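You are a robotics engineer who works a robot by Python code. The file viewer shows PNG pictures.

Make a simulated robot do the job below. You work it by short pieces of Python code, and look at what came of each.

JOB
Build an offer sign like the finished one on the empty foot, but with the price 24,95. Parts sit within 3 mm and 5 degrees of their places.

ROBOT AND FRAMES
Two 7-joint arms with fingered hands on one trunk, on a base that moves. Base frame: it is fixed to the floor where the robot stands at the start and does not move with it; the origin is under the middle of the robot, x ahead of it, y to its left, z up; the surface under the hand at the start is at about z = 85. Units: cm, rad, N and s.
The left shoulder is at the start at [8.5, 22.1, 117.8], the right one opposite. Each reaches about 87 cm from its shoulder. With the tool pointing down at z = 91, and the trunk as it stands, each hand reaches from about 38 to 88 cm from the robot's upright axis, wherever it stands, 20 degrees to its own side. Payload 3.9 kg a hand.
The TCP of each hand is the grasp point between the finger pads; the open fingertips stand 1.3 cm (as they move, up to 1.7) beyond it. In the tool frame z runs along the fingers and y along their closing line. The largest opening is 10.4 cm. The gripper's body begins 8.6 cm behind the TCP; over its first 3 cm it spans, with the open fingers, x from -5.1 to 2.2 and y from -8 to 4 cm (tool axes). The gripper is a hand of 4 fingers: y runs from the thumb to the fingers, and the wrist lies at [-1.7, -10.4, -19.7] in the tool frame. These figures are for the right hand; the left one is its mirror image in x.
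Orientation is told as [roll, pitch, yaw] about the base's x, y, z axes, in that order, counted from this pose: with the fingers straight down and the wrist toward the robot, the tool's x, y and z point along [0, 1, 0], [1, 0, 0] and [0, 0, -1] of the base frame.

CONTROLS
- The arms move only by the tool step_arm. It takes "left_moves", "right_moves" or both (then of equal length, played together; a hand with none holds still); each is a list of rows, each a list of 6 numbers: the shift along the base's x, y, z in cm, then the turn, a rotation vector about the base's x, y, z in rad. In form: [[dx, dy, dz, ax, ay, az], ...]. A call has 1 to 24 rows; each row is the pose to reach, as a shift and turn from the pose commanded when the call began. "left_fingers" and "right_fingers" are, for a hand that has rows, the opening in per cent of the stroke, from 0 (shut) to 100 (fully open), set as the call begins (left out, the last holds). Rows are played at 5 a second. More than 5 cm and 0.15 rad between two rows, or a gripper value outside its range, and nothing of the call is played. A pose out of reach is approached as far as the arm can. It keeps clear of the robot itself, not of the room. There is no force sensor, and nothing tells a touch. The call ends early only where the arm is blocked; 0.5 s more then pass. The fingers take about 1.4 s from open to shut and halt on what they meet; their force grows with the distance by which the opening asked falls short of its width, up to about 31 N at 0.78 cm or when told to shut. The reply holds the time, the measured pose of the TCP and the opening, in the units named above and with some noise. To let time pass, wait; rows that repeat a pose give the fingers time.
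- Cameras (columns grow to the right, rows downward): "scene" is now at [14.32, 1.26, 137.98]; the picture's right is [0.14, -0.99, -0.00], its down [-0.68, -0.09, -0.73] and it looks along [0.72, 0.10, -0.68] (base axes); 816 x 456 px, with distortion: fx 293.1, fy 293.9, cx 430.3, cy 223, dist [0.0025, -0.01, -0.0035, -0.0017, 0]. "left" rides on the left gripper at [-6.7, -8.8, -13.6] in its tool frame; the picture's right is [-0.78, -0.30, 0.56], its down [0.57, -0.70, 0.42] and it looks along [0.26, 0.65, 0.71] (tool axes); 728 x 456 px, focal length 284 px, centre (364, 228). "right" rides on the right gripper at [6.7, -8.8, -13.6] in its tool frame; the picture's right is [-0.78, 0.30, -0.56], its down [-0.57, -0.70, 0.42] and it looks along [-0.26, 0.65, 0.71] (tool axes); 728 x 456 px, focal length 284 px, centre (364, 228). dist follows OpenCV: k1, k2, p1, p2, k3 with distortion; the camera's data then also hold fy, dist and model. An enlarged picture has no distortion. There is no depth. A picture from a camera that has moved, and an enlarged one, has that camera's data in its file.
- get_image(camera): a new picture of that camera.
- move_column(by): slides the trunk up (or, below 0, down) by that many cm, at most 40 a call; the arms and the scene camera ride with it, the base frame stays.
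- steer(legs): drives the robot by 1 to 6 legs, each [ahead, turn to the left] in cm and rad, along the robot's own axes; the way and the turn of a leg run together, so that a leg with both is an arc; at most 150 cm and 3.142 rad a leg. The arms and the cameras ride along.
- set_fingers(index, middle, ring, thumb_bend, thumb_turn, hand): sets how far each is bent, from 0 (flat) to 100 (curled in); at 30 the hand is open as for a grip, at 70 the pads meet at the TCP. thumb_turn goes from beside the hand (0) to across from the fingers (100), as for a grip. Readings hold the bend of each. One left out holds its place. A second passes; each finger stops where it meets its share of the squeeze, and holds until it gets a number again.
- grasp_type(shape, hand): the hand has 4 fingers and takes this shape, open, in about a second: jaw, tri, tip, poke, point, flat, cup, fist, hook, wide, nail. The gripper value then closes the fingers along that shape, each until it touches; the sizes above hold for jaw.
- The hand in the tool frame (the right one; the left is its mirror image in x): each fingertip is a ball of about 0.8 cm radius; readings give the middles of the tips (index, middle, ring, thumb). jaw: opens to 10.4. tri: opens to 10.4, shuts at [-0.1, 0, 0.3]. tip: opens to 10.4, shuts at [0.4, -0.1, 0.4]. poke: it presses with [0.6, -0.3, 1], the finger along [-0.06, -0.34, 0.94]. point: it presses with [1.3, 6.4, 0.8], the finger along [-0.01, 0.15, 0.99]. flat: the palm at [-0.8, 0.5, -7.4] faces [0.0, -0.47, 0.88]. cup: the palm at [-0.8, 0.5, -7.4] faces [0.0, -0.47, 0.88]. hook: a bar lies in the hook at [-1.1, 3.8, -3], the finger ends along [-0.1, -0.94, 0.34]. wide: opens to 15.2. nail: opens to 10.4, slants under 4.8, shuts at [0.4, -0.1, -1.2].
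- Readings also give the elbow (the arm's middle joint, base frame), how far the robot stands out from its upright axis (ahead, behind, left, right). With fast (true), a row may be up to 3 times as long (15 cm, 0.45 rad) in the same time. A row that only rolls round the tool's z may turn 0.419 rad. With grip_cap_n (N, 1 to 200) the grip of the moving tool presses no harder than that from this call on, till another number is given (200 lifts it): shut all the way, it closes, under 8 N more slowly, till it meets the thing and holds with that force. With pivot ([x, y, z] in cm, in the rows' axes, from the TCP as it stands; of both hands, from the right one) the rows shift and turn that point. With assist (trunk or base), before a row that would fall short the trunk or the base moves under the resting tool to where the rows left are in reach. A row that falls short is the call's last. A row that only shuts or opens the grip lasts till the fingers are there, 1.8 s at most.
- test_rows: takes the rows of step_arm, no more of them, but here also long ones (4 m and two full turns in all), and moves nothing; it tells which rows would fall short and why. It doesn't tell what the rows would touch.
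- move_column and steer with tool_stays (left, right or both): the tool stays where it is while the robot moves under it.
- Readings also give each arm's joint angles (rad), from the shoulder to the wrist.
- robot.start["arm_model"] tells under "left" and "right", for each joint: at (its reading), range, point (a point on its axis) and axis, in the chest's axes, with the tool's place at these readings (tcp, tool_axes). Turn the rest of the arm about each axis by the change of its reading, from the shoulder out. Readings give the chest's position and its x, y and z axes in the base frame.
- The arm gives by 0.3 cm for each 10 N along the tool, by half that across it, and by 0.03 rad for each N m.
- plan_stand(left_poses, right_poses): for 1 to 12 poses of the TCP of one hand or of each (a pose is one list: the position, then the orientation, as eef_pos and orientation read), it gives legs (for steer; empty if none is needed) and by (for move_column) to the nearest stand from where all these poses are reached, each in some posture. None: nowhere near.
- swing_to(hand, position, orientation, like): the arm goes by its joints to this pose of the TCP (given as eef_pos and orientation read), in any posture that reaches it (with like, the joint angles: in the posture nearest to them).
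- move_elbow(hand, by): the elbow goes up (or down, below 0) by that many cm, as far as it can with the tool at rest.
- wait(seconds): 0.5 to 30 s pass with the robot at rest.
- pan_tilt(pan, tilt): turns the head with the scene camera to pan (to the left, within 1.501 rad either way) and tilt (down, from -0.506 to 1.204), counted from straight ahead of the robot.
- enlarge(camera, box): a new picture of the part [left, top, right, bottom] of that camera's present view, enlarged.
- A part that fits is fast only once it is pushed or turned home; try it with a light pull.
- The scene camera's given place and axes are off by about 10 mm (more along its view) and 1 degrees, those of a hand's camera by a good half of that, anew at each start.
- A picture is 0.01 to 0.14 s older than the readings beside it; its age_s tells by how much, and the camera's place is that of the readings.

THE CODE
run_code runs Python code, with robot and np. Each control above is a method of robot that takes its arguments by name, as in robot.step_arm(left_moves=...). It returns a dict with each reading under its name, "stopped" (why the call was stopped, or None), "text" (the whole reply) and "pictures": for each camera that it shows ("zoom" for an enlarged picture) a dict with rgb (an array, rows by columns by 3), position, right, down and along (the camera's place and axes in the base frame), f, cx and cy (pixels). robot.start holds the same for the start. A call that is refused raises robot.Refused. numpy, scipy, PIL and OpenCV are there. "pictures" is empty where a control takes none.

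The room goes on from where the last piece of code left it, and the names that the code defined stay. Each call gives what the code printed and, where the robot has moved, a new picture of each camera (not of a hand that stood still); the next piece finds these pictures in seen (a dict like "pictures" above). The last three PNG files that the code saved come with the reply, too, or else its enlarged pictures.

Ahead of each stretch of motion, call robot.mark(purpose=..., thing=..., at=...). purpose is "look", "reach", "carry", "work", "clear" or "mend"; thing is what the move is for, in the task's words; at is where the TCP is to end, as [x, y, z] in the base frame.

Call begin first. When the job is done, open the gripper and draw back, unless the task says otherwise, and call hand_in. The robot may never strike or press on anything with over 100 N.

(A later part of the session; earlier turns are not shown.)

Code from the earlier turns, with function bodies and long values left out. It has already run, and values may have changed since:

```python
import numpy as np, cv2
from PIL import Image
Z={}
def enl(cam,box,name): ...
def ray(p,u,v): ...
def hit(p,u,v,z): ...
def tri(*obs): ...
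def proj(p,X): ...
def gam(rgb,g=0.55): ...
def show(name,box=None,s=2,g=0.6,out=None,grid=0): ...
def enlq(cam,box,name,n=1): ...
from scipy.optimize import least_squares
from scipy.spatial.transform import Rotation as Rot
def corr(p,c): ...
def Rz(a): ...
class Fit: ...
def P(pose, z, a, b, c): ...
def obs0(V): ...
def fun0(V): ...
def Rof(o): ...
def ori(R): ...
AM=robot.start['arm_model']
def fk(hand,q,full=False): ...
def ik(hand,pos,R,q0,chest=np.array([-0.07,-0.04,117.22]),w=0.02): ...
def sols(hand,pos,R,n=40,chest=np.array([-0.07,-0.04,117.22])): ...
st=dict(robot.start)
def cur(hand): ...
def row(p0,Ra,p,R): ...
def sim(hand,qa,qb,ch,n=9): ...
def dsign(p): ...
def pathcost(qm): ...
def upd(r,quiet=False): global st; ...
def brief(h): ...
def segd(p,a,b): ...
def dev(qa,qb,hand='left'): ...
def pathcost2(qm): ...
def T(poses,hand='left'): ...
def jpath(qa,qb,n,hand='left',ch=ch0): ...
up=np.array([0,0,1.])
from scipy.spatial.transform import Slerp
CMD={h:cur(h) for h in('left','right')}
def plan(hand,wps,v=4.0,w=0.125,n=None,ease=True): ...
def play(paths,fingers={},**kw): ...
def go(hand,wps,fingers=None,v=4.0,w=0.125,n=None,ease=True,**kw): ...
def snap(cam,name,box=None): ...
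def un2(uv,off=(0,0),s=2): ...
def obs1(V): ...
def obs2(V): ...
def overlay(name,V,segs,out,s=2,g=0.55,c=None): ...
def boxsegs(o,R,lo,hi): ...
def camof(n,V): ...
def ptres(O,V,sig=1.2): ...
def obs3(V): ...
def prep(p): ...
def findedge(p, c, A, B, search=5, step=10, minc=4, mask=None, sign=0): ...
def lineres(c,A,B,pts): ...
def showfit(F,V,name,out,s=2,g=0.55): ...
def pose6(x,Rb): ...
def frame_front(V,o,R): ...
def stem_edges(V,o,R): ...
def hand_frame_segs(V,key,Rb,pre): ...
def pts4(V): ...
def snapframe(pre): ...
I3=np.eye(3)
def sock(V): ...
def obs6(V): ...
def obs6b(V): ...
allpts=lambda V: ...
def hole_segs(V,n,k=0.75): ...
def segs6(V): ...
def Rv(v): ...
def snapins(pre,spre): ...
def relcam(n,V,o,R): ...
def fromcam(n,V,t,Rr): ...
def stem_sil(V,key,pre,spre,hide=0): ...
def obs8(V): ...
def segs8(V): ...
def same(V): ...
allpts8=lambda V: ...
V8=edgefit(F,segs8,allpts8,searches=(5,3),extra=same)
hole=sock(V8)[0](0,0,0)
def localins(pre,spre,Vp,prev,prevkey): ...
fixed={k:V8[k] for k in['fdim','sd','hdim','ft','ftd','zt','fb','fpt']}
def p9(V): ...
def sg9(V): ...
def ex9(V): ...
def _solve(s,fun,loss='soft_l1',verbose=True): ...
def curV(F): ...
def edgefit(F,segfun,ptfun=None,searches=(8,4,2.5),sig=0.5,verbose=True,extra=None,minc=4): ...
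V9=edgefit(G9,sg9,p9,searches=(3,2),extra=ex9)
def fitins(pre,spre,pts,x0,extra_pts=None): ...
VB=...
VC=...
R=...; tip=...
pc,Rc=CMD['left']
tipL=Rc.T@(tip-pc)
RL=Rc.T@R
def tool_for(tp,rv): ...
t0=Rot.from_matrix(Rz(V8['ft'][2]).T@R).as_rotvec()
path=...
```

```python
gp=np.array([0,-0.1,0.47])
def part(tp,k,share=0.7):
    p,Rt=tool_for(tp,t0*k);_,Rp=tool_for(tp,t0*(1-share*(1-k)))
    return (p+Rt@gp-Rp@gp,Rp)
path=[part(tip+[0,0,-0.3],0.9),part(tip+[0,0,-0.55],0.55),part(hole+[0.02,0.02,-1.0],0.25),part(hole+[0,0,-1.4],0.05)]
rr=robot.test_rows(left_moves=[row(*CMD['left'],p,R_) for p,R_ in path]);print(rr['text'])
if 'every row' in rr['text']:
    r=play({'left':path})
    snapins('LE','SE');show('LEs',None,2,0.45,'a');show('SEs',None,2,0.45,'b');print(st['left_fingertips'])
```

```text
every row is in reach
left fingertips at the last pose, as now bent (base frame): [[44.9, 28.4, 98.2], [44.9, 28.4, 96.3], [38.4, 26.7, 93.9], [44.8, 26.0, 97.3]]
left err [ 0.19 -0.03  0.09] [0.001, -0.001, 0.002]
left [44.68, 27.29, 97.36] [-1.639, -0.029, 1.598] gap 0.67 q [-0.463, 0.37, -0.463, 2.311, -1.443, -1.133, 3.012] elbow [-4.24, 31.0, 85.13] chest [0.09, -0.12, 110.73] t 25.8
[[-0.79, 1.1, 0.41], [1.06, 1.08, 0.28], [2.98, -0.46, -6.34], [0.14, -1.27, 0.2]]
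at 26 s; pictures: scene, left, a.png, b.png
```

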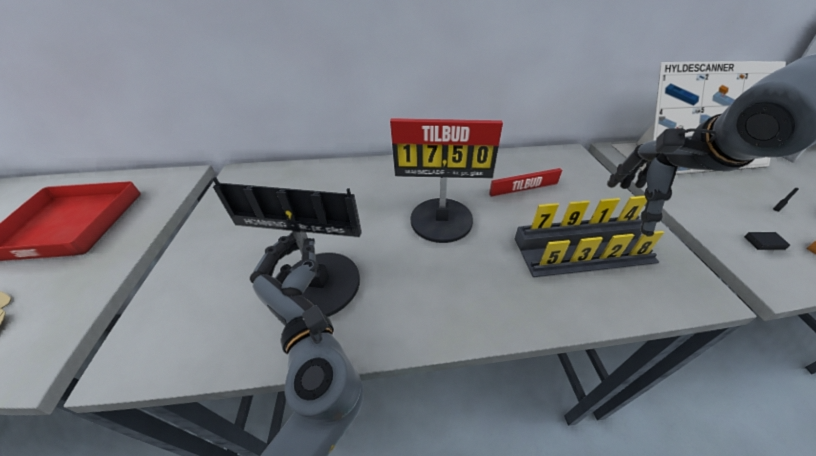

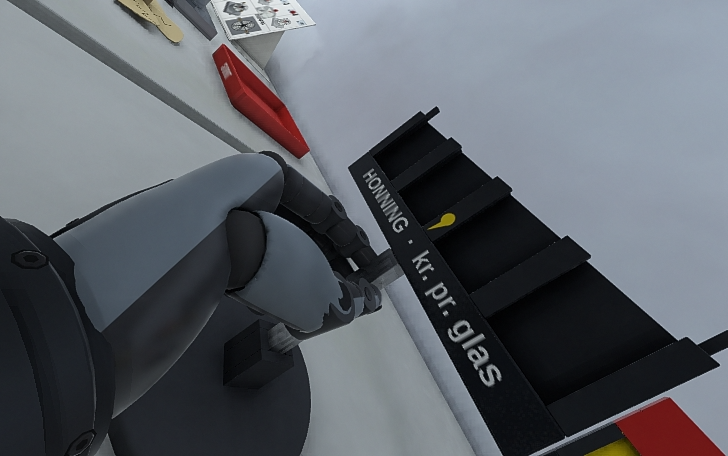

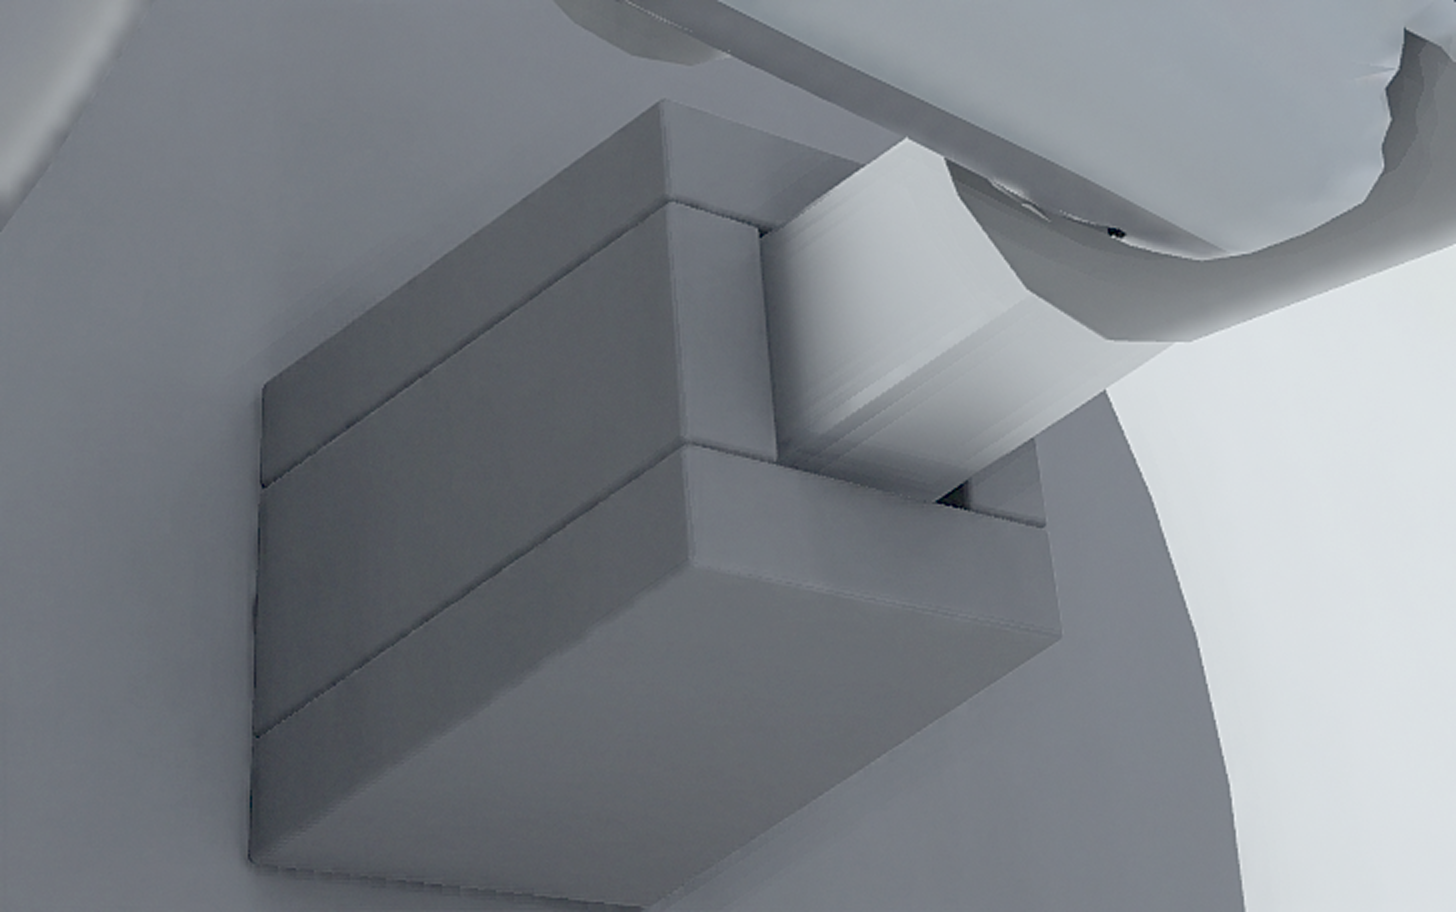

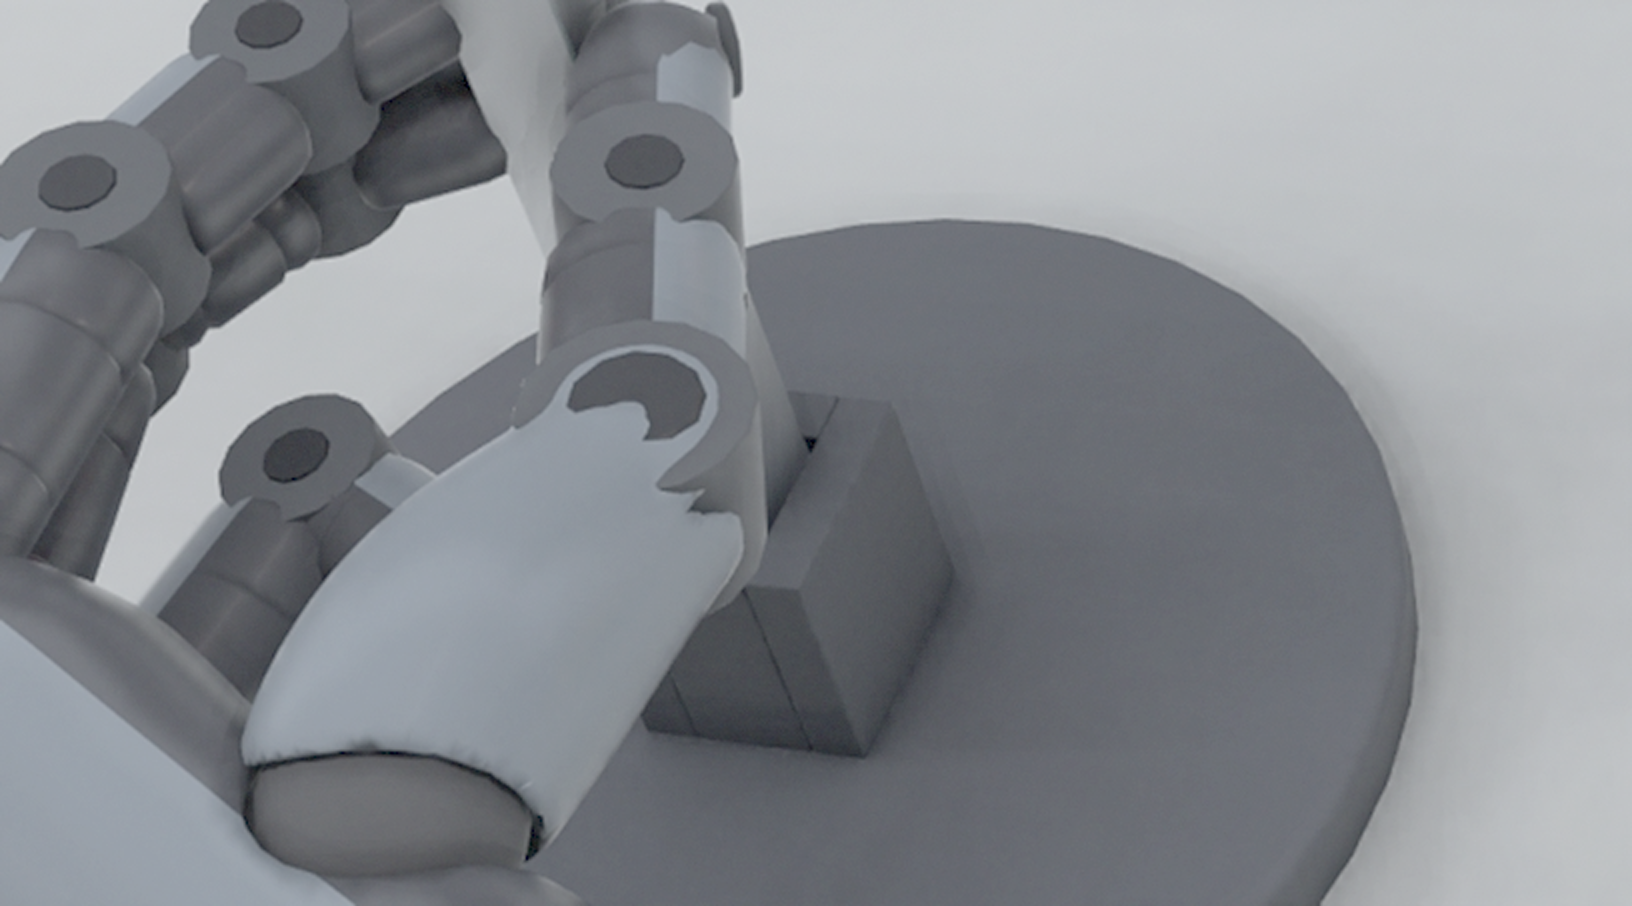

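```python
z0=st['left_eef_pos'][2]
r=upd(robot.move_column(by=-2.4));brief('left');brief('right');print(r['stopped'],z0-st['left_eef_pos'][2],st['left_fingertips'])
for h in CMD: CMD[h]=(CMD[h][0]-2.4*up,CMD[h][1])
snapins('LF','SF');snap('left','LFs',[230,290,350,390]);Z['LFs']['stop']='sLF'
def plate_segs(V,o,R,pre,spre):
    E,f=frame_front(V,o,R);W=V['W'];Tf,Hb,Hf,pp,wp,wo,sw,Ls=V['fdim'];S=[]
    if pre: S+=[(pre+n,a,b) for n in 'bc' for a,b in E]
    n=spre+'f';S+=[(n,f(W/2-.3,0),f(1.5,0)),(n,f(-2.5,0),f(-W/2+.3,0)),(n,f(W/2,.3),f(W/2,Hf-.3)),(n,f(-W/2,.3,Tf/2),f(-W/2,Hf-.3,Tf/2)),(n,f(W/2-1,Hf,Tf/2),f(-W/2+1.3,Hf,Tf/2))]
    return S
G=Fit();G.fixed=dict(fixed,scene=V8['scene'],left=V8['left']);G.add('p',[hole[0],hole[1],98.0,0,0,-.015]);G.add('sLF',[0]*6,[.08]*3+[.0015]*3);G.add('sSF',[0]*6,[.08]*3+[.0015]*3)
VF=edgefit(G,lambda V:plate_segs(V,*pose6(V['p'],I3),'LF','SF'),None,searches=(25,14,7,3))
showfit(G,VF,'SFf','a');showfit(G,VF,'LFb','b')
```

```text
left [44.51, 27.26, 94.98] [-1.641, -0.027, 1.598] gap 0.67 q [-0.461, 0.37, -0.463, 2.311, -1.445, -1.133, 3.012] elbow [-4.27, 30.97, 82.92] chest [-0.0, 0.06, 108.49] t 26.8
right [54.7, -26.14, 100.59] [-0.001, -0.001, 0.0] gap 10.36 q [0.953, 1.566, -0.597, 1.885, -1.726, 1.285, -2.527] elbow [18.24, -49.04, 113.47] chest [-0.0, 0.06, 108.49] t 26.8
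None 2.3799999999999955 [[-0.79, 1.1, 0.41], [1.06, 1.08, 0.28], [2.98, -0.46, -6.34], [0.14, -1.27, 0.2]]
p [45.032, 27.032, 97.829, 0.003, 0.004, -0.0] +- [0.066, 0.064, 0.066, 0.001, 0.003, 0.001]
rms 0.17 n 278
at 27 s; pictures: scene, right, left, a.png, b.png
```

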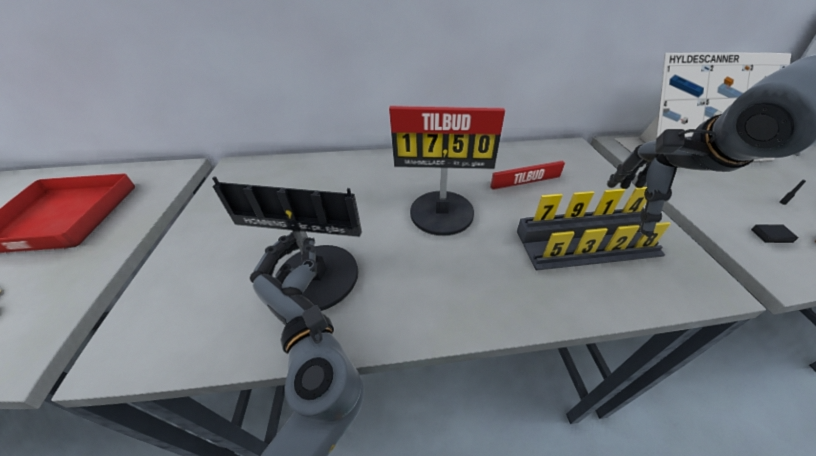

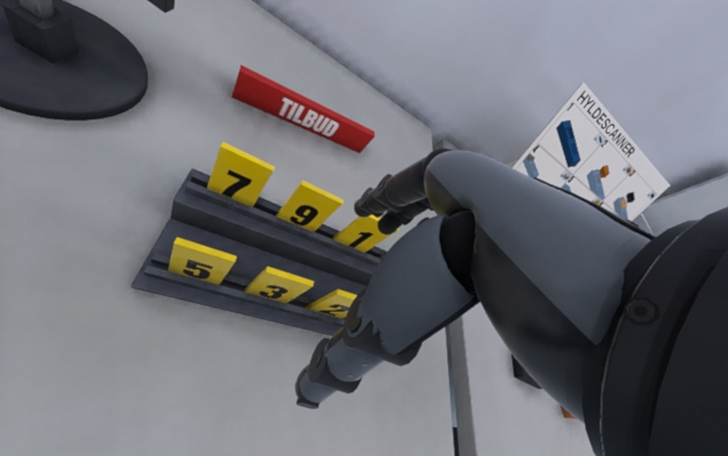

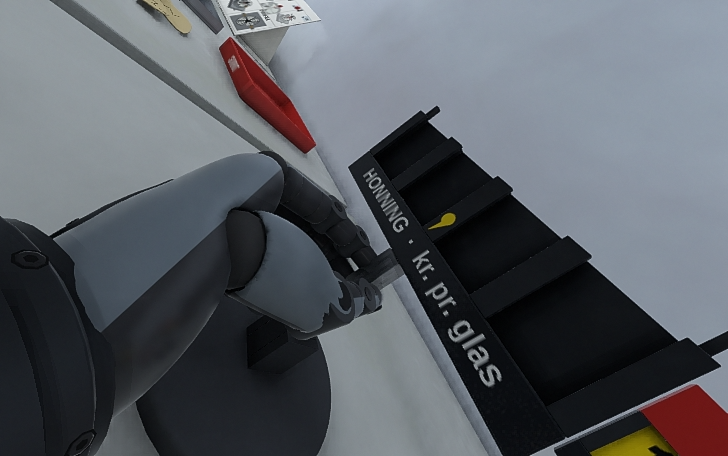

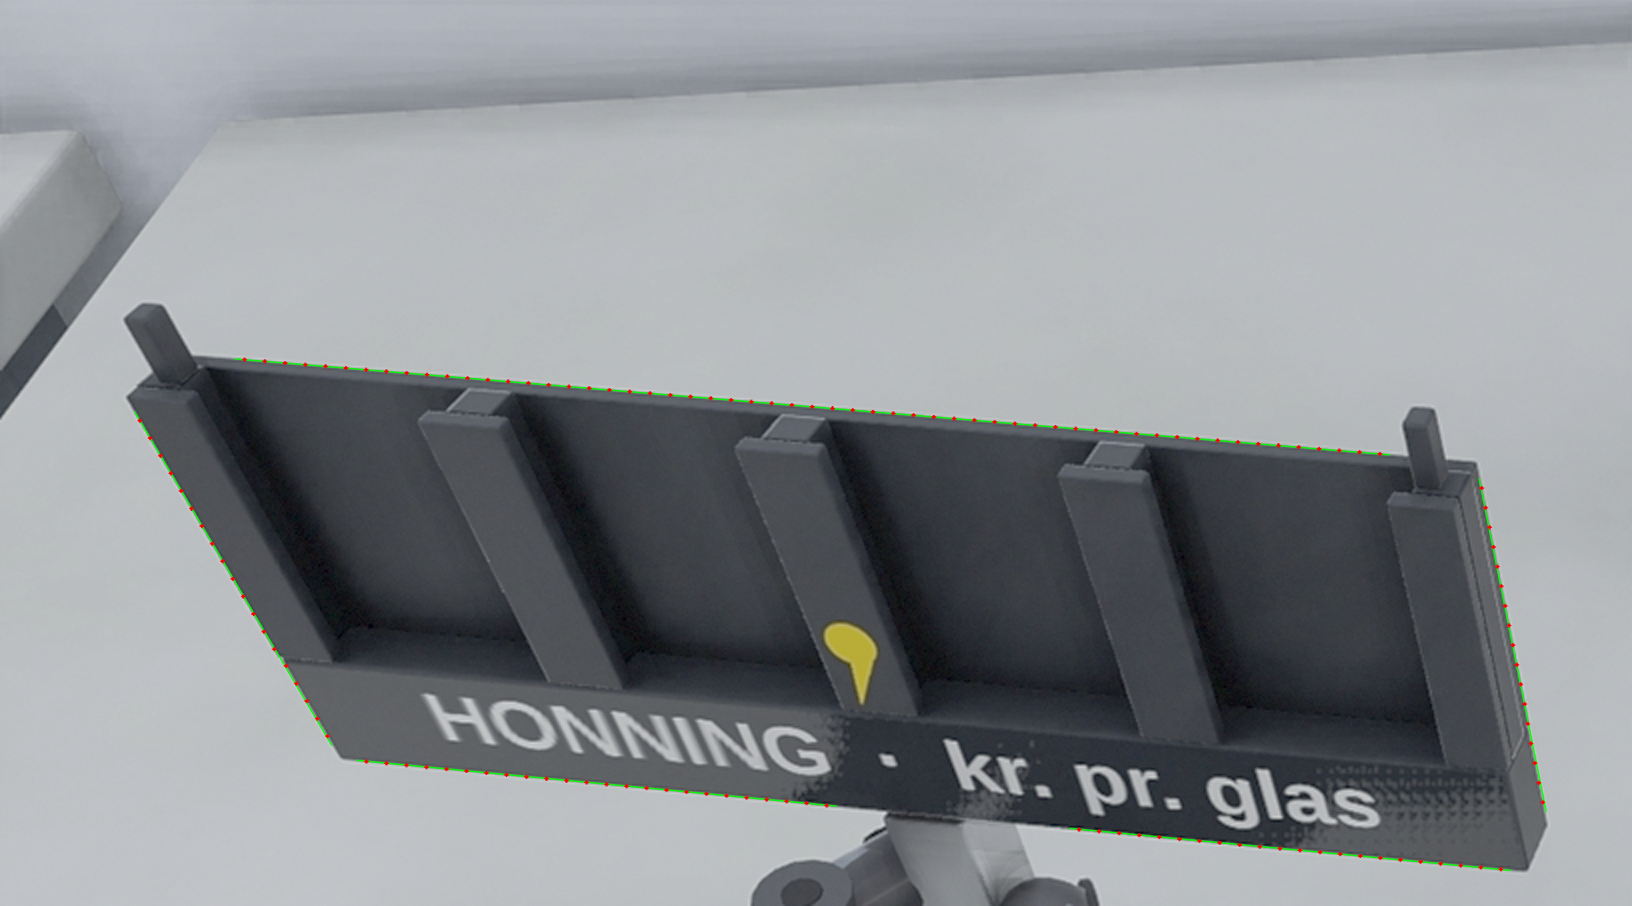

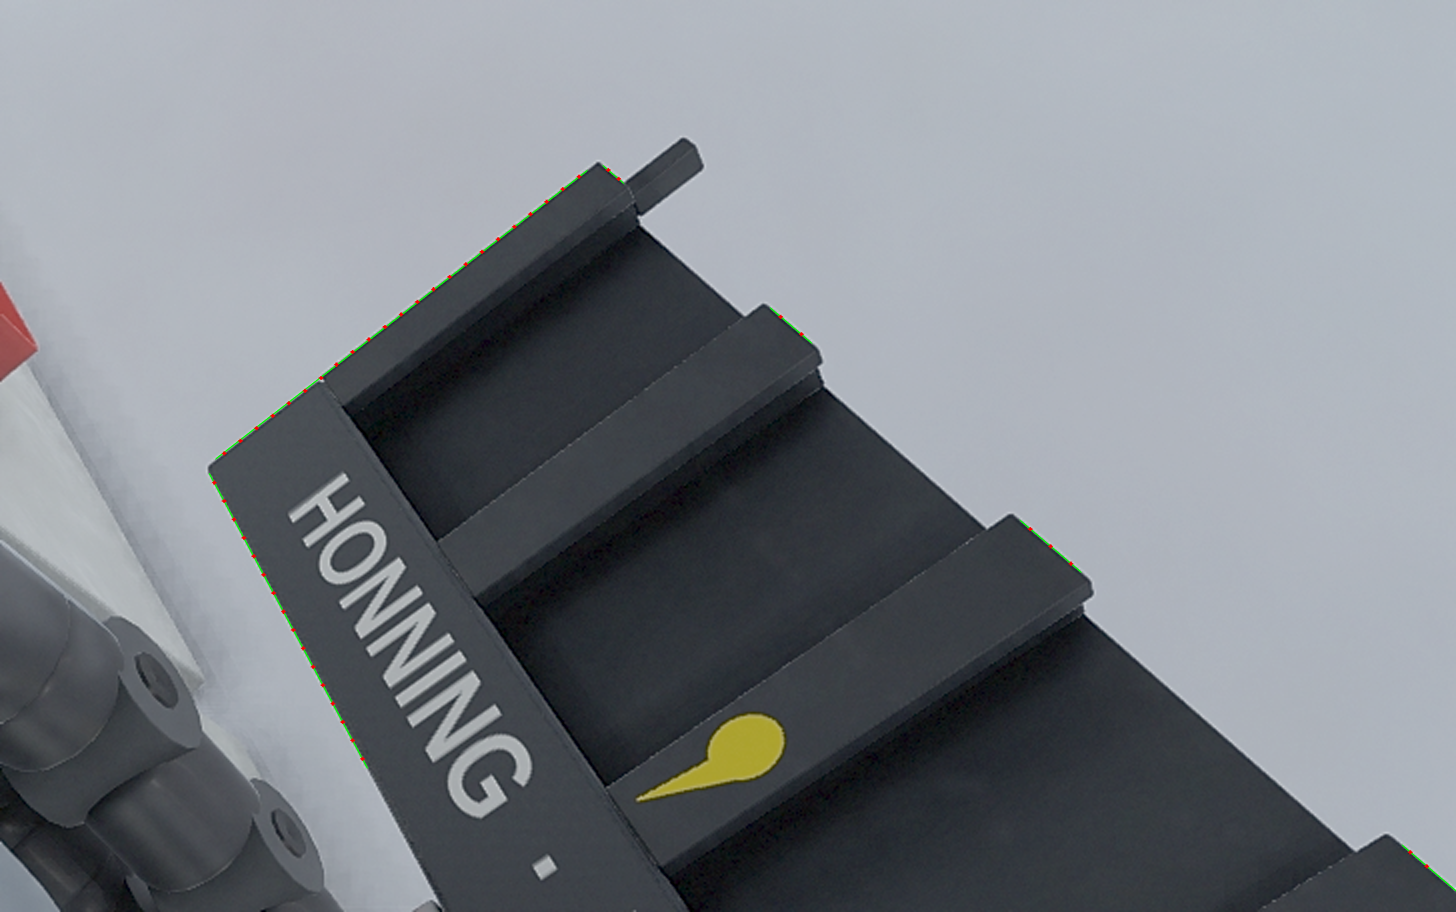

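```python
r=upd(robot.move_column(by=-0.35));brief('left');print(r['stopped'],st['left_fingertips'])
for h in CMD: CMD[h]=(CMD[h][0]-0.35*up,CMD[h][1])
snapins('LG','SG')
G=Fit();G.fixed=dict(fixed,scene=V8['scene'],left=V8['left']);G.add('p',VF['p']);G.add('sLG',[0]*6,[.08]*3+[.0015]*3);G.add('sSG',[0]*6,[.08]*3+[.0015]*3)
VG=edgefit(G,lambda V:plate_segs(V,*pose6(V['p'],I3),'LG','SG'),None,searches=(20,10,5,3))
a=np.hstack([gam(Z['SFs']['rgb'],.5)[:,100:700],gam(Z['SGs']['rgb'],.5)[:,100:700]]);Image.fromarray(a).save('a.png')
print(Z['SFs']['position'],Z['SGs']['position'],Z['LF']['position'],Z['LG']['position'])
```

```text
left [44.43, 27.13, 94.93] [-1.646, -0.031, 1.597] gap 0.68 q [-0.461, 0.368, -0.459, 2.314, -1.447, -1.131, 3.011] elbow [-4.4, 30.89, 82.31] chest [-0.04, 0.01, 107.99] t 27.5
None [[-0.82, 1.21, 0.36], [1.06, 1.08, 0.28], [2.98, -0.46, -6.34], [-0.03, -1.35, 0.33]]
p [44.897, 27.004, 97.771, 0.001, -0.004, -0.0] +- [0.066, 0.064, 0.066, 0.001, 0.003, 0.001]
rms 0.18 n 281
[ 14.27   1.27 129.17] [ 14.21   1.22 128.79] [ 30.68  17.83 100.66] [ 30.5   17.74 100.42]
at 28 s; pictures: scene, right, a.png
```

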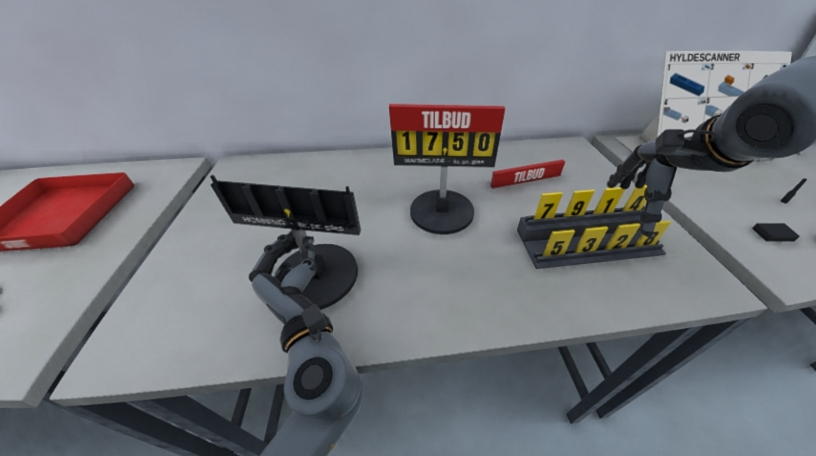

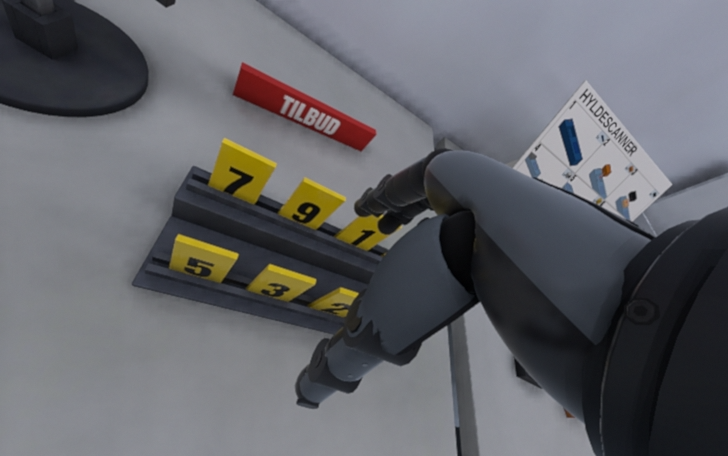

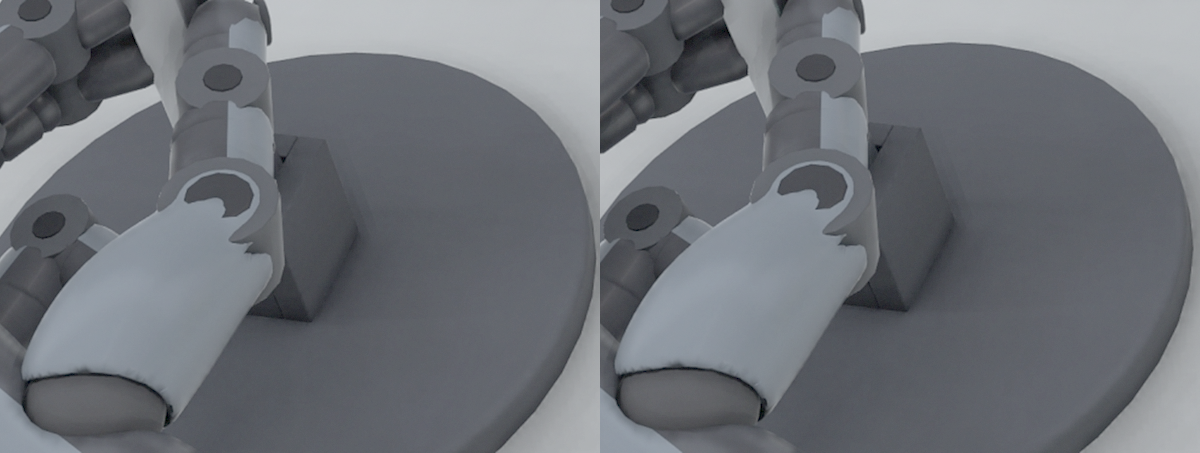

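```python
snap('right','RG');snap('right','RGr',[150,125,370,325]);snap('right','RG5',[160,225,260,295]);snap('right','RG7',[195,130,295,215]);snap('right','RGh',[222,52,387,160]);snap('scene','SGr',[510,175,680,275]);snap('scene','SGh',[480,148,576,198])
for n in Z:
    if n[:2]=='RG':Z[n]['stop']='sRG'
    if n[:2]=='SG':Z[n]['stop']='sSG'
    if n[:2]=='R7':Z[n]['stop']='sR7'
    if n[:2]=='S7':Z[n]['stop']='sS7'
zt=V8['zt'];rk=V8['rk'];w_,pit,hb,hf,da,db=V8['rkd']
def cardtop(rowi,i): return P(rk,zt,-da*rowi,-i*pit-w_/2,[hb,hf][rowi])
CARDS={'2':(1,2),'4':(0,3),'9':(0,1),'5':(1,0)}
Rr=Rof([0,0,rk[2]]);Rs_=Rof([0,0,0]);Rh=Rof([0,0,V8['hd'][2]])
poses=[]
for k,(a,b) in CARDS.items(): poses+=[(cardtop(a,b)-1.0*up,Rr),(cardtop(a,b)+6*up,Rr)]
poses+=[(np.array([82.25,-15.5,88.5]),Rh),(np.array([45,19.5,106.5]),Rs_),(np.array([45,19.5,113.]),Rs_),(np.array([45,34.5,113.]),Rs_),(np.array([45,34.5,106.5]),Rs_)]
rgR=np.array(AM['right']['range'])
def ikm(hand,pos,R,q0,base,zc):
    Rb=Rz(base[2]);pl=Rb.T@(pos-np.array([base[0],base[1],zc]));Rl_=Rb.T@R;rg=np.array(AM[hand]['range'])
    def f(q):
        p,Rq=fk(hand,q);m=np.minimum(q-rg[:,0],rg[:,1]-q)
        return np.r_[p-pl,30*Rot.from_matrix(Rq@Rl_.T).as_rotvec(),0.3*np.maximum(0,0.6-m),0.01*(q-q0)]
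    o=least_squares(f,q0,max_nfev=30);q=o.x;m=np.minimum(q-rg[:,0],rg[:,1]-q)
    return q,np.linalg.norm(o.fun[:6]),m.min(),m.argmin()+1
import time;t=time.time()
qr=np.array(st['right_joint angles'])
for th in (0.15,0.3,0.45):
  for zc in (114,122,130):
    q=qr.copy();out=[]
    for p,R in poses:
        q,e,m,j=ikm('right',p,R,q,(0,0,th),zc);out.append('%.2f/%d%s'%(m,j,'!' if e>.15 else ''))
    print(th,zc,' '.join(out))
print(time.time()-t)
show('RG5',None,2,.7,'a');show('RG7',None,2,.7,'b')
```

```text
0.15 114 0.00/7 -0.02/7 -0.27/7 -0.26/7 0.21/7 0.17/7 0.46/4 0.47/4 -0.56/7 0.60/6 0.60/6 0.41/2 0.40/2
0.15 122 0.06/7 0.01/7 -0.29/7 -0.27/7 0.27/7 0.23/7 0.52/4 0.47/4 -0.80/7 0.63/1 0.60/1 0.39/2 0.35/2
0.15 130 0.21/7 0.07/7 -0.36/7 -0.30/7 0.40/7 0.34/7 0.56/5 0.53/4 -1.00/7! -1.60/4 -1.63/4 -0.83/4 -0.76/4
0.3 114 -0.10/7 -0.11/7 -0.43/7 -0.37/7 0.20/7 0.13/7 0.41/4 0.37/4 -0.43/7 0.40/6 0.60/6 0.59/6 0.59/2
0.3 122 -0.05/7 -0.10/7 -0.34/7 -0.29/7 0.22/7 0.21/7 0.45/4 0.46/4 -0.92/7! -2.30/2 -1.96/2 -1.67/2 -1.72/2
0.3 130 0.14/7 -0.04/7 -0.41/7 -0.32/7 0.38/7 0.33/7 0.54/4 0.46/4 -0.87/7 0.60/6 0.60/6 0.54/2 0.49/2
0.45 114 -0.22/7 -0.20/7 -0.41/7 -0.39/7 0.13/7 0.08/7 0.28/4 0.23/2 -0.38/7 0.60/6 0.56/6 0.59/6 0.64/3
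0.45 122 -0.23/7 -0.22/7 -0.66/7 -0.47/7 0.25/7 0.14/7 0.33/4 0.29/4 -0.48/7 0.38/6 0.60/6 0.60/6 0.68/6
0.45 130 -0.05/7! -0.23/7 -0.45/7 -0.37/7 0.37/7 0.26/7 0.50/4 0.42/4 -0.67/7 0.60/6 0.60/6 0.60/6 0.67/6
7.402071714401245
at 28 s; pictures: a.png, b.png
```

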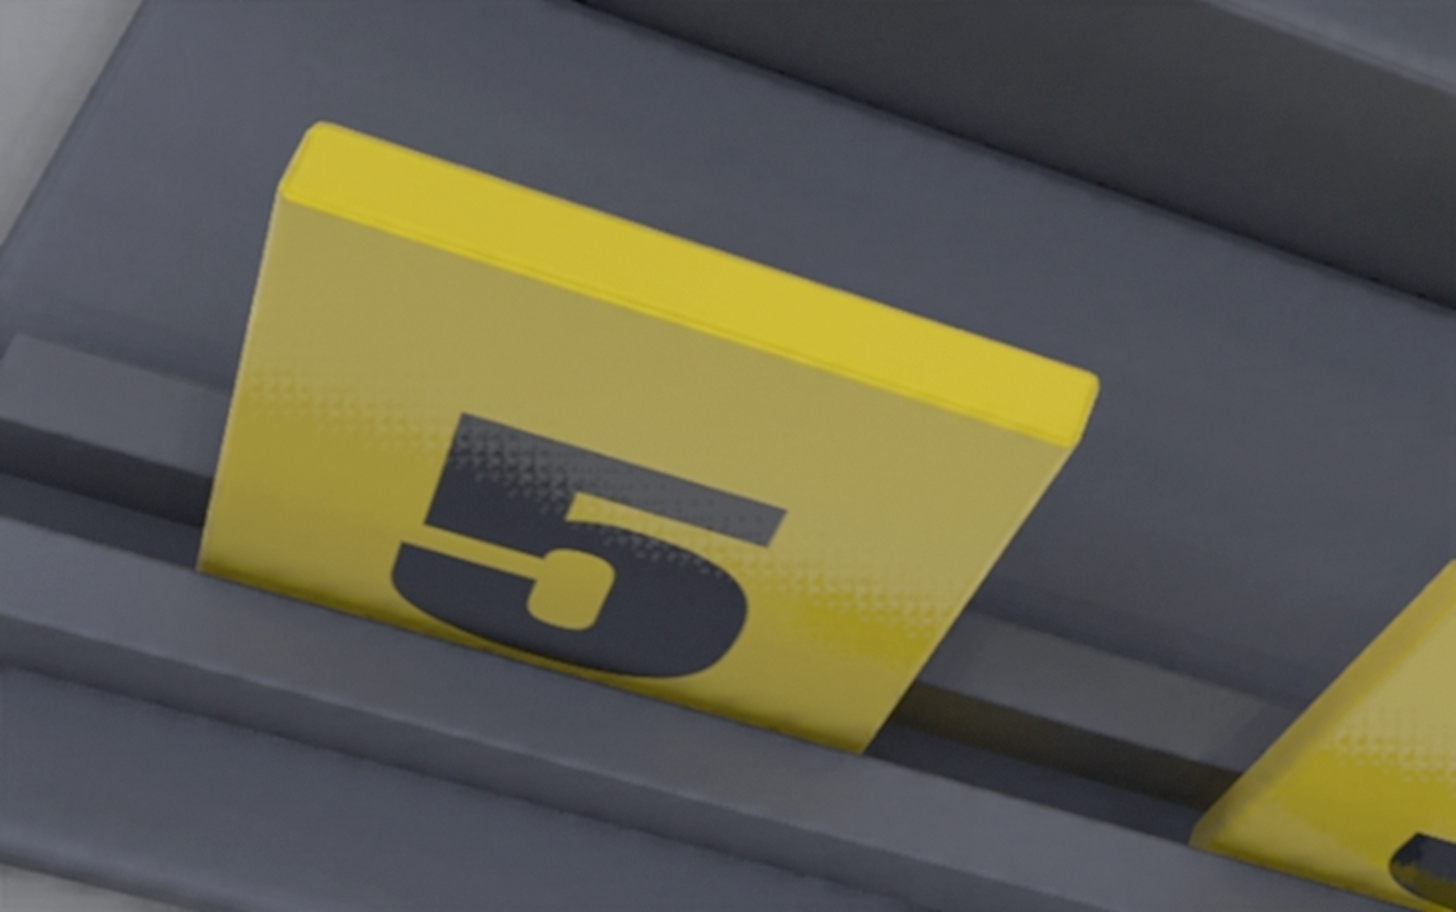

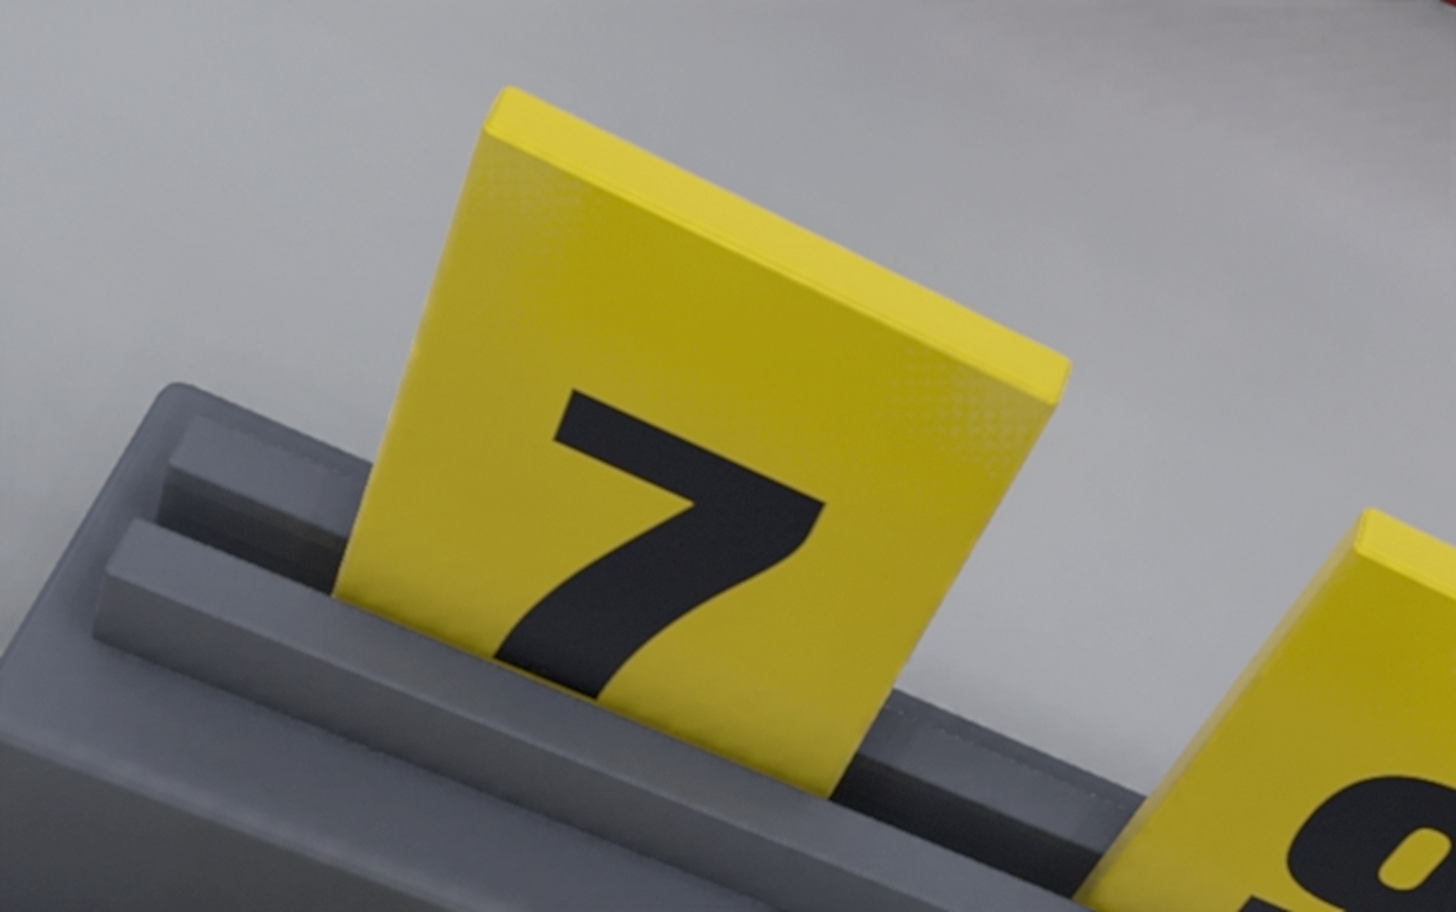

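```python
qflip=qr+np.array([0,0,0,0,np.pi,-2*qr[5],np.pi])
for th in (0.2,0.3,0.4):
  for zc in (116,122,128):
    out=[];Q=[]
    for p,R in poses:
        q,e,m,j=ikm('right',p,R,qflip.copy(),(0,0,th),zc);out.append('%.2f/%d%s'%(m,j,'!' if e>.15 else ''));Q.append(q)
    print(th,zc,' '.join(out))
    if th==0.3 and zc==122:
        for q in Q: print('     ',q,Rz(th)@fk('right',q,True)[2][3]+zc*up)
```

```text
0.2 116 0.36/4 0.29/4 0.70/4 0.70/4 0.48/4 0.44/4 0.22/4 0.17/4 0.96/4 0.49/4 0.55/4 0.52/2 0.50/2
0.2 122 0.44/4 0.34/4 0.74/4 0.70/4 0.50/4 0.47/4 0.27/4 0.21/4 0.83/4 0.47/4 0.49/4 0.50/2 0.46/2
0.2 128 -0.33/1 0.36/1 0.81/4 0.73/4 0.58/4 0.50/4 0.36/4 0.25/4 0.55/4 0.48/4 0.47/4 0.46/2 0.40/2
0.3 116 0.26/4 0.23/4 0.62/2 0.56/2 0.43/4 0.39/4 0.10/4 0.01/4 1.12/4 0.40/4 0.46/4 0.60/6 0.60/6
0.3 122 0.44/2 0.26/4 0.70/4 0.60/2 0.31/2 0.43/4 0.19/4 0.08/4 1.01/4 0.38/4 0.40/4 0.60/6 0.35/6
      [-0.3   2.12 -0.52  2.02  0.21 -0.1   1.81] [ 24.25 -42.73 134.99]
      [ 0.58  2.17 -1.11  2.25  1.18 -0.35  0.85] [ 19.7  -43.73 136.29]
      [ 0.08  1.8  -0.48  1.82  1.44 -0.52  0.41] [ 24.62 -45.47 127.38]
      [ 0.65  1.96 -0.95  1.87  1.66 -0.58  0.32] [ 23.67 -44.53 132.16]
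      [-0.82  2.25  0.21  2.    0.83 -0.29  1.42] [ 28.61 -39.15 135.87]
      [-0.58  2.03  0.3   2.09  1.27 -0.61  0.91] [ 24.99 -43.04 133.52]
      [-0.21  1.34 -0.21  2.33  0.6  -1.    0.96] [ 20.79 -46.31 114.63]
      [ 0.08  2.08 -0.5   2.43  0.81 -0.6   1.37] [ 23.22 -43.31 134.94]
      [ 0.9   0.93 -0.91  1.05  1.21 -0.77  0.15] [ 39.8  -30.27 113.87]
      [ 1.94  0.7  -1.66  2.14  1.27 -1.47  2.17] [ 41.24 -15.19 136.58]
      [ 2.16  0.75 -1.68  2.11  1.48 -1.41  2.08] [ 37.93 -15.93 142.32]
      [ 2.19  0.23 -1.67  1.46  1.58 -1.41  1.94] [ 34.31  -1.83 139.24]
      [ 1.74  0.17 -1.41  1.47  1.11 -1.66  1.95] [ 39.14  -2.08 127.37]
0.3 128 0.51/4 0.42/2 0.77/4 0.68/4 0.02/1 0.34/2 0.30/4 0.17/4 0.83/4 0.39/4 0.38/4 0.37/6 0.37/6
0.4 116 -0.01/2 0.18/2 0.46/2 0.40/2 0.29/4 0.28/4 0.02/4 -0.06/4 1.16/6 0.31/4 0.35/6 0.60/6 0.60/6
0.4 122 0.42/2 0.23/2 0.55/2 0.45/2 0.39/4 0.28/4 0.18/4 -0.00/4 1.14/4 0.29/4 0.31/4 0.60/6 0.60/6
0.4 128 0.59/2 0.39/2 0.67/2 0.53/2 0.19/1 0.36/4 0.27/4 0.15/4 0.99/4 0.26/6 0.29/4 0.60/6 0.60/6
at 28 s; pictures: none, as the robot has not moved
```

```python
for th in (0.0,0.1):
  for zc in (114,119,124):
    out=[];Q=[]
    for p,R in poses:
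        q,e,m,j=ikm('right',p,R,qflip.copy(),(0,0,th),zc);out.append('%.2f/%d%s'%(m,j,'!' if e>.15 else ''));Q.append(q)
    print(th,zc,' '.join(out))
    if zc==119:
        for q in Q[8:]: print('     ',q,Rz(th)@fk('right',q,True)[2][3]+zc*up)
# left camera's view from candidate rest poses
def camat(hand,p,R):
    sx=-1 if hand=='left' else 1
    return dict(position=p+R@[6.7*sx,-8.8,-13.6],right=R@[-0.776,0.296*sx,-0.557*sx],down=R@[-0.573*sx,-0.701,0.424],along=R@[-0.265*sx,0.649,0.713],f=283.7,cx=364,cy=228)
tg=np.array([[45,34.5,105.2],[45,29.5,105.2],[45,24.5,105.2],[45,19.5,105.2],[45,34.5,112],[45,19.5,112],[45,37,106.5],[45,17,106.5]])
for p,o in [([50,50,98],[0,0,-1.57]),([50,50,100],[0,-0.3,-1.57]),([52,49,103],[0,-0.5,-1.4]),([50,50,98],[0,-0.2,-1.1])]:
    c=camat('left',np.array(p,float),Rof(o));print(p,o,c['position'],proj(c,tg).round().tolist())
```

```text
0.0 114 0.50/4 0.45/4 0.85/4 0.87/4 0.59/4 0.60/4 0.31/4 0.27/4 0.33/4! 0.60/6 0.59/6 0.24/2 0.24/2
0.0 119 0.51/4 0.49/4 0.87/4 0.85/4 0.61/4 0.59/4 0.38/4 0.29/4 0.33/4! 0.60/6 0.60/6 0.24/2 0.21/2
      [ 1.35  0.33 -1.2   0.37  1.56 -0.75 -0.2 ] [ 37.51 -21.59 114.93]
      [ 2.04  0.37 -1.54  1.87  1.33 -1.41  1.98] [ 34.76 -16.54 134.04]
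      [ 2.18  0.42 -1.5   1.82  1.5  -1.41  1.88] [ 32.46 -16.94 138.2 ]
      [ 2.34 -0.16 -1.53  1.02  1.67 -1.37  1.67] [ 26.03  -1.37 134.18]
      [ 2.22 -0.19 -1.57  1.09  1.55 -1.33  1.77] [ 27.8   -1.43 131.19]
0.0 124 0.58/4 0.50/4 0.90/4 0.86/4 0.66/4 0.60/4 0.43/4 0.34/4 0.33/4! 0.60/6 0.60/6 0.22/2 0.16/2
0.1 114 0.41/4 0.40/4 0.77/4 0.79/4 0.54/4 0.53/4 0.23/4 0.19/4 0.76/4 0.58/6 0.60/6 0.39/2 0.38/2
0.1 119 0.46/4 0.40/4 0.78/4 0.77/4 0.55/4 0.53/4 0.30/4 0.22/4 0.64/4 0.56/4 0.59/6 0.38/2 0.35/2
      [ 1.18  0.56 -0.99  0.67  1.28 -0.82 -0.04] [ 38.74 -25.71 112.84]
      [ 2.04  0.48 -1.59  1.95  1.35 -1.41  2.03] [ 36.42 -16.22 135.15]
      [ 2.18  0.54 -1.55  1.91  1.52 -1.42  1.94] [ 34.09 -16.86 139.07]
      [ 2.25 -0.02 -1.53  1.17  1.6  -1.43  1.75] [ 29.46  -2.02 134.71]
      [ 2.14 -0.06 -1.58  1.23  1.49 -1.38  1.85] [ 30.98  -1.83 131.69]
0.1 124 0.52/4 0.46/4 0.83/4 0.77/4 0.59/4 0.54/4 0.34/4 0.27/4 0.34/4! 0.56/4 0.56/4 0.36/2 0.30/2
[50, 50, 98] [0, 0, -1.57] [ 43.29  58.79 111.6 ] [[297.0, 46.0], [288.0, 29.0], [282.0, 16.0], [277.0, 6.0], [209.0, -61.0], [219.0, -68.0], [287.0, 39.0], [266.0, -10.0]]
[50, 50, 100] [0, -0.3, -1.57] [ 43.29  62.42 110.39] [[349.0, 108.0], [345.0, 99.0], [343.0, 92.0], [341.0, 87.0], [294.0, 39.0], [305.0, 40.0], [341.0, 101.0], [334.0, 77.0]]
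[52, 49, 103] [0, -0.5, -1.4] [ 42.98  61.9  110.72] [[427.0, 131.0], [424.0, 121.0], [423.0, 114.0], [421.0, 108.0], [381.0, 65.0], [391.0, 63.0], [419.0, 124.0], [416.0, 98.0]]
[50, 50, 98] [0, -0.2, -1.1] [ 38.89  57.06 109.58] [[398.0, 18.0], [406.0, -6.0], [412.0, -25.0], [417.0, -40.0], [329.0, -107.0], [376.0, -129.0], [381.0, 12.0], [412.0, -60.0]]
at 28 s; pictures: none, as the robot has not moved
```

```python
def handpts(hand,gap=4):
    s=-1 if hand=='left' else 1;g=gap/2+.8
    Pn=[[1,g,.4],[-1.1,g,.4],[0,-g,.2],[1.2,g+1.5,-3],[-1.1,g+1.5,-3],[1.2,5.5,-6.5],[-1.1,5.5,-6.5],[-3.5,4.5,-5.5],[-3.5,1,-4],[0,-g-1,-3],[0,-5.5,-7],[1.5,3,-10],[-4,3,-10],[1,-7,-11],[-4,-6,-11],[6.7,-8.8,-13.6],[-1.7,-10.4,-19.7]]
    return np.array(Pn)*[s,1,1]
def dbox(Pw,c,yaw,half):
    q=np.abs((Pw-c)@Rz(yaw))-half;return np.linalg.norm(np.maximum(q,0),axis=1).min()
pc,Rc=CMD['left'];sl=Slerp([0,1],Rot.from_matrix([Rc,Rof([0,0,0])]))
wps=[(np.array([41,27.6,95.2]),sl(0.04).as_matrix()),(np.array([39,38,96.]),sl(0.4).as_matrix()),(np.array([40,52,98.]),sl(1).as_matrix())]
pt=plan('left',wps,v=3,w=0.13);print(len(pt))
print([round(dbox(handpts('left')@R.T+p,np.array([45,27,102.2]),0,np.array([.6,10.3,4.4])),1) for p,R in pt])
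print([round(dbox(handpts('left')@R.T+p,np.array([45,27,92]),0,np.array([.7,.7,6])),1) for p,R in pt])
print(robot.test_rows(left_moves=[row(*CMD['left'],p,R) for p,R in pt])['text'])
```

```text
20
[np.float64(2.5), np.float64(3.3), np.float64(3.5), np.float64(3.6), np.float64(3.7), np.float64(3.7), np.float64(3.6), np.float64(3.7), np.float64(4.2), np.float64(5.0), np.float64(5.9), np.float64(6.9), np.float64(7.9), np.float64(8.9), np.float64(9.9), np.float64(10.8), np.float64(11.6), np.float64(12.4), np.float64(13.1), np.float64(13.3)]
[np.float64(2.5), np.float64(3.6), np.float64(4.0), np.float64(4.6), np.float64(5.2), np.float64(6.3), np.float64(7.8), np.float64(9.5), np.float64(11.0), np.float64(12.6), np.float64(14.1), np.float64(15.7), np.float64(17.2), np.float64(18.3), np.float64(19.3), np.float64(20.3), np.float64(21.2), np.float64(22.0), np.float64(22.7), np.float64(23.3)]
left hand would fall short: row 4, 5, 6, 7, 8, 9, 10, 11, 12, 13, 14, 15, 16, 17, 18, 19, 20 (row 4: joint 4 at its end (1 is at the shoulder); short by 1.0 cm and 0.087 rad; another posture of the arm reaches the last pose; with assist the robot looks for a place from which the rows are in reach)
left fingertips at the last pose, as now bent (base frame): [[41.3, 51.1, 97.6], [41.2, 53.0, 97.7], [39.7, 54.9, 104.4], [38.8, 51.9, 97.7]]
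at 28 s; pictures: scene
```

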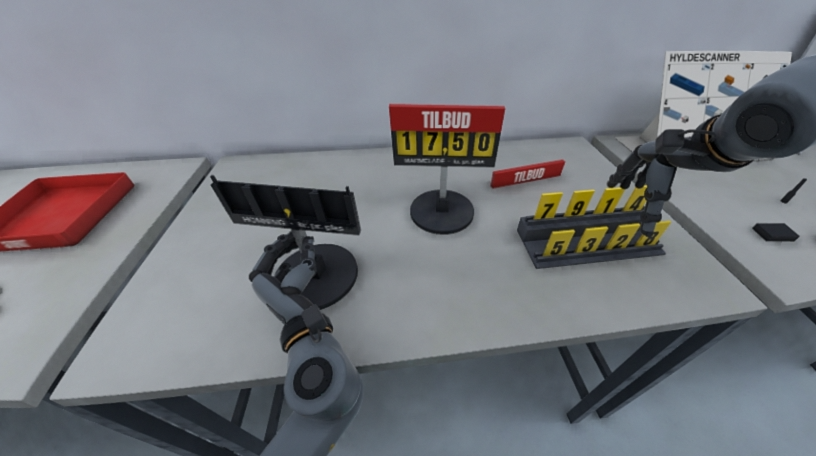

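```python
robot.mark(purpose='clear',thing='sign frame',at=[42,27.3,95])
pc,Rc=CMD['left']
R1=Rv([0,0.04,0])@Rc
pt=[(pc+[0,0,0.2],Rc),(pc+[0,0,0.3],Rc),(pc+[-0.3,0,0.3],Rc),(pc+[-1.3,0,0.3],Rv([0,0.02,0])@Rc),(pc+[-2.4,0,0.2],R1)]
rr=robot.test_rows(left_moves=[row(*CMD['left'],p,R) for p,R in pt]);print(rr['text'])
if 'every row' in rr['text']:
    r=play({'left':pt},{'left':75});print(st['left_fingertips'])
    snapins('LH','SH')
    G=Fit();G.fixed=dict(fixed,scene=V8['scene'],left=V8['left']);G.add('p',VF['p']);G.add('sLH',[0]*6,[.08]*3+[.0015]*3);G.add('sSH',[0]*6,[.08]*3+[.0015]*3)
    VH=edgefit(G,lambda V:plate_segs(V,*pose6(V['p'],I3),'LH','SH'),None,searches=(20,10,5,3))
    showfit(G,VH,'SHf','a')
```

```text
every row is in reach
left fingertips at the last pose, as now bent (base frame): [[42.5, 28.4, 95.6], [42.5, 28.4, 93.7], [35.8, 26.8, 91.5], [42.5, 25.9, 94.7]]
left err [ 0.14 -0.07  0.07] [0.001, -0.001, -0.001]
left [42.23, 27.25, 94.79] [-1.599, -0.03, 1.594] gap 7.23 q [-0.548, 0.387, -0.485, 2.389, -1.449, -1.14, 2.981] elbow [-7.12, 31.17, 83.82] chest [0.0, 0.04, 108.11] t 29.0
[[-1.12, 4.43, 0.37], [1.12, 4.6, 0.41], [3.03, -0.82, -5.46], [-0.01, -4.36, 0.26]]
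p [44.934, 26.964, 97.75, 0.002, -0.005, -0.012] +- [0.066, 0.065, 0.066, 0.001, 0.003, 0.001]
rms 0.2 n 279
at 29 s; pictures: scene, left, a.png
```

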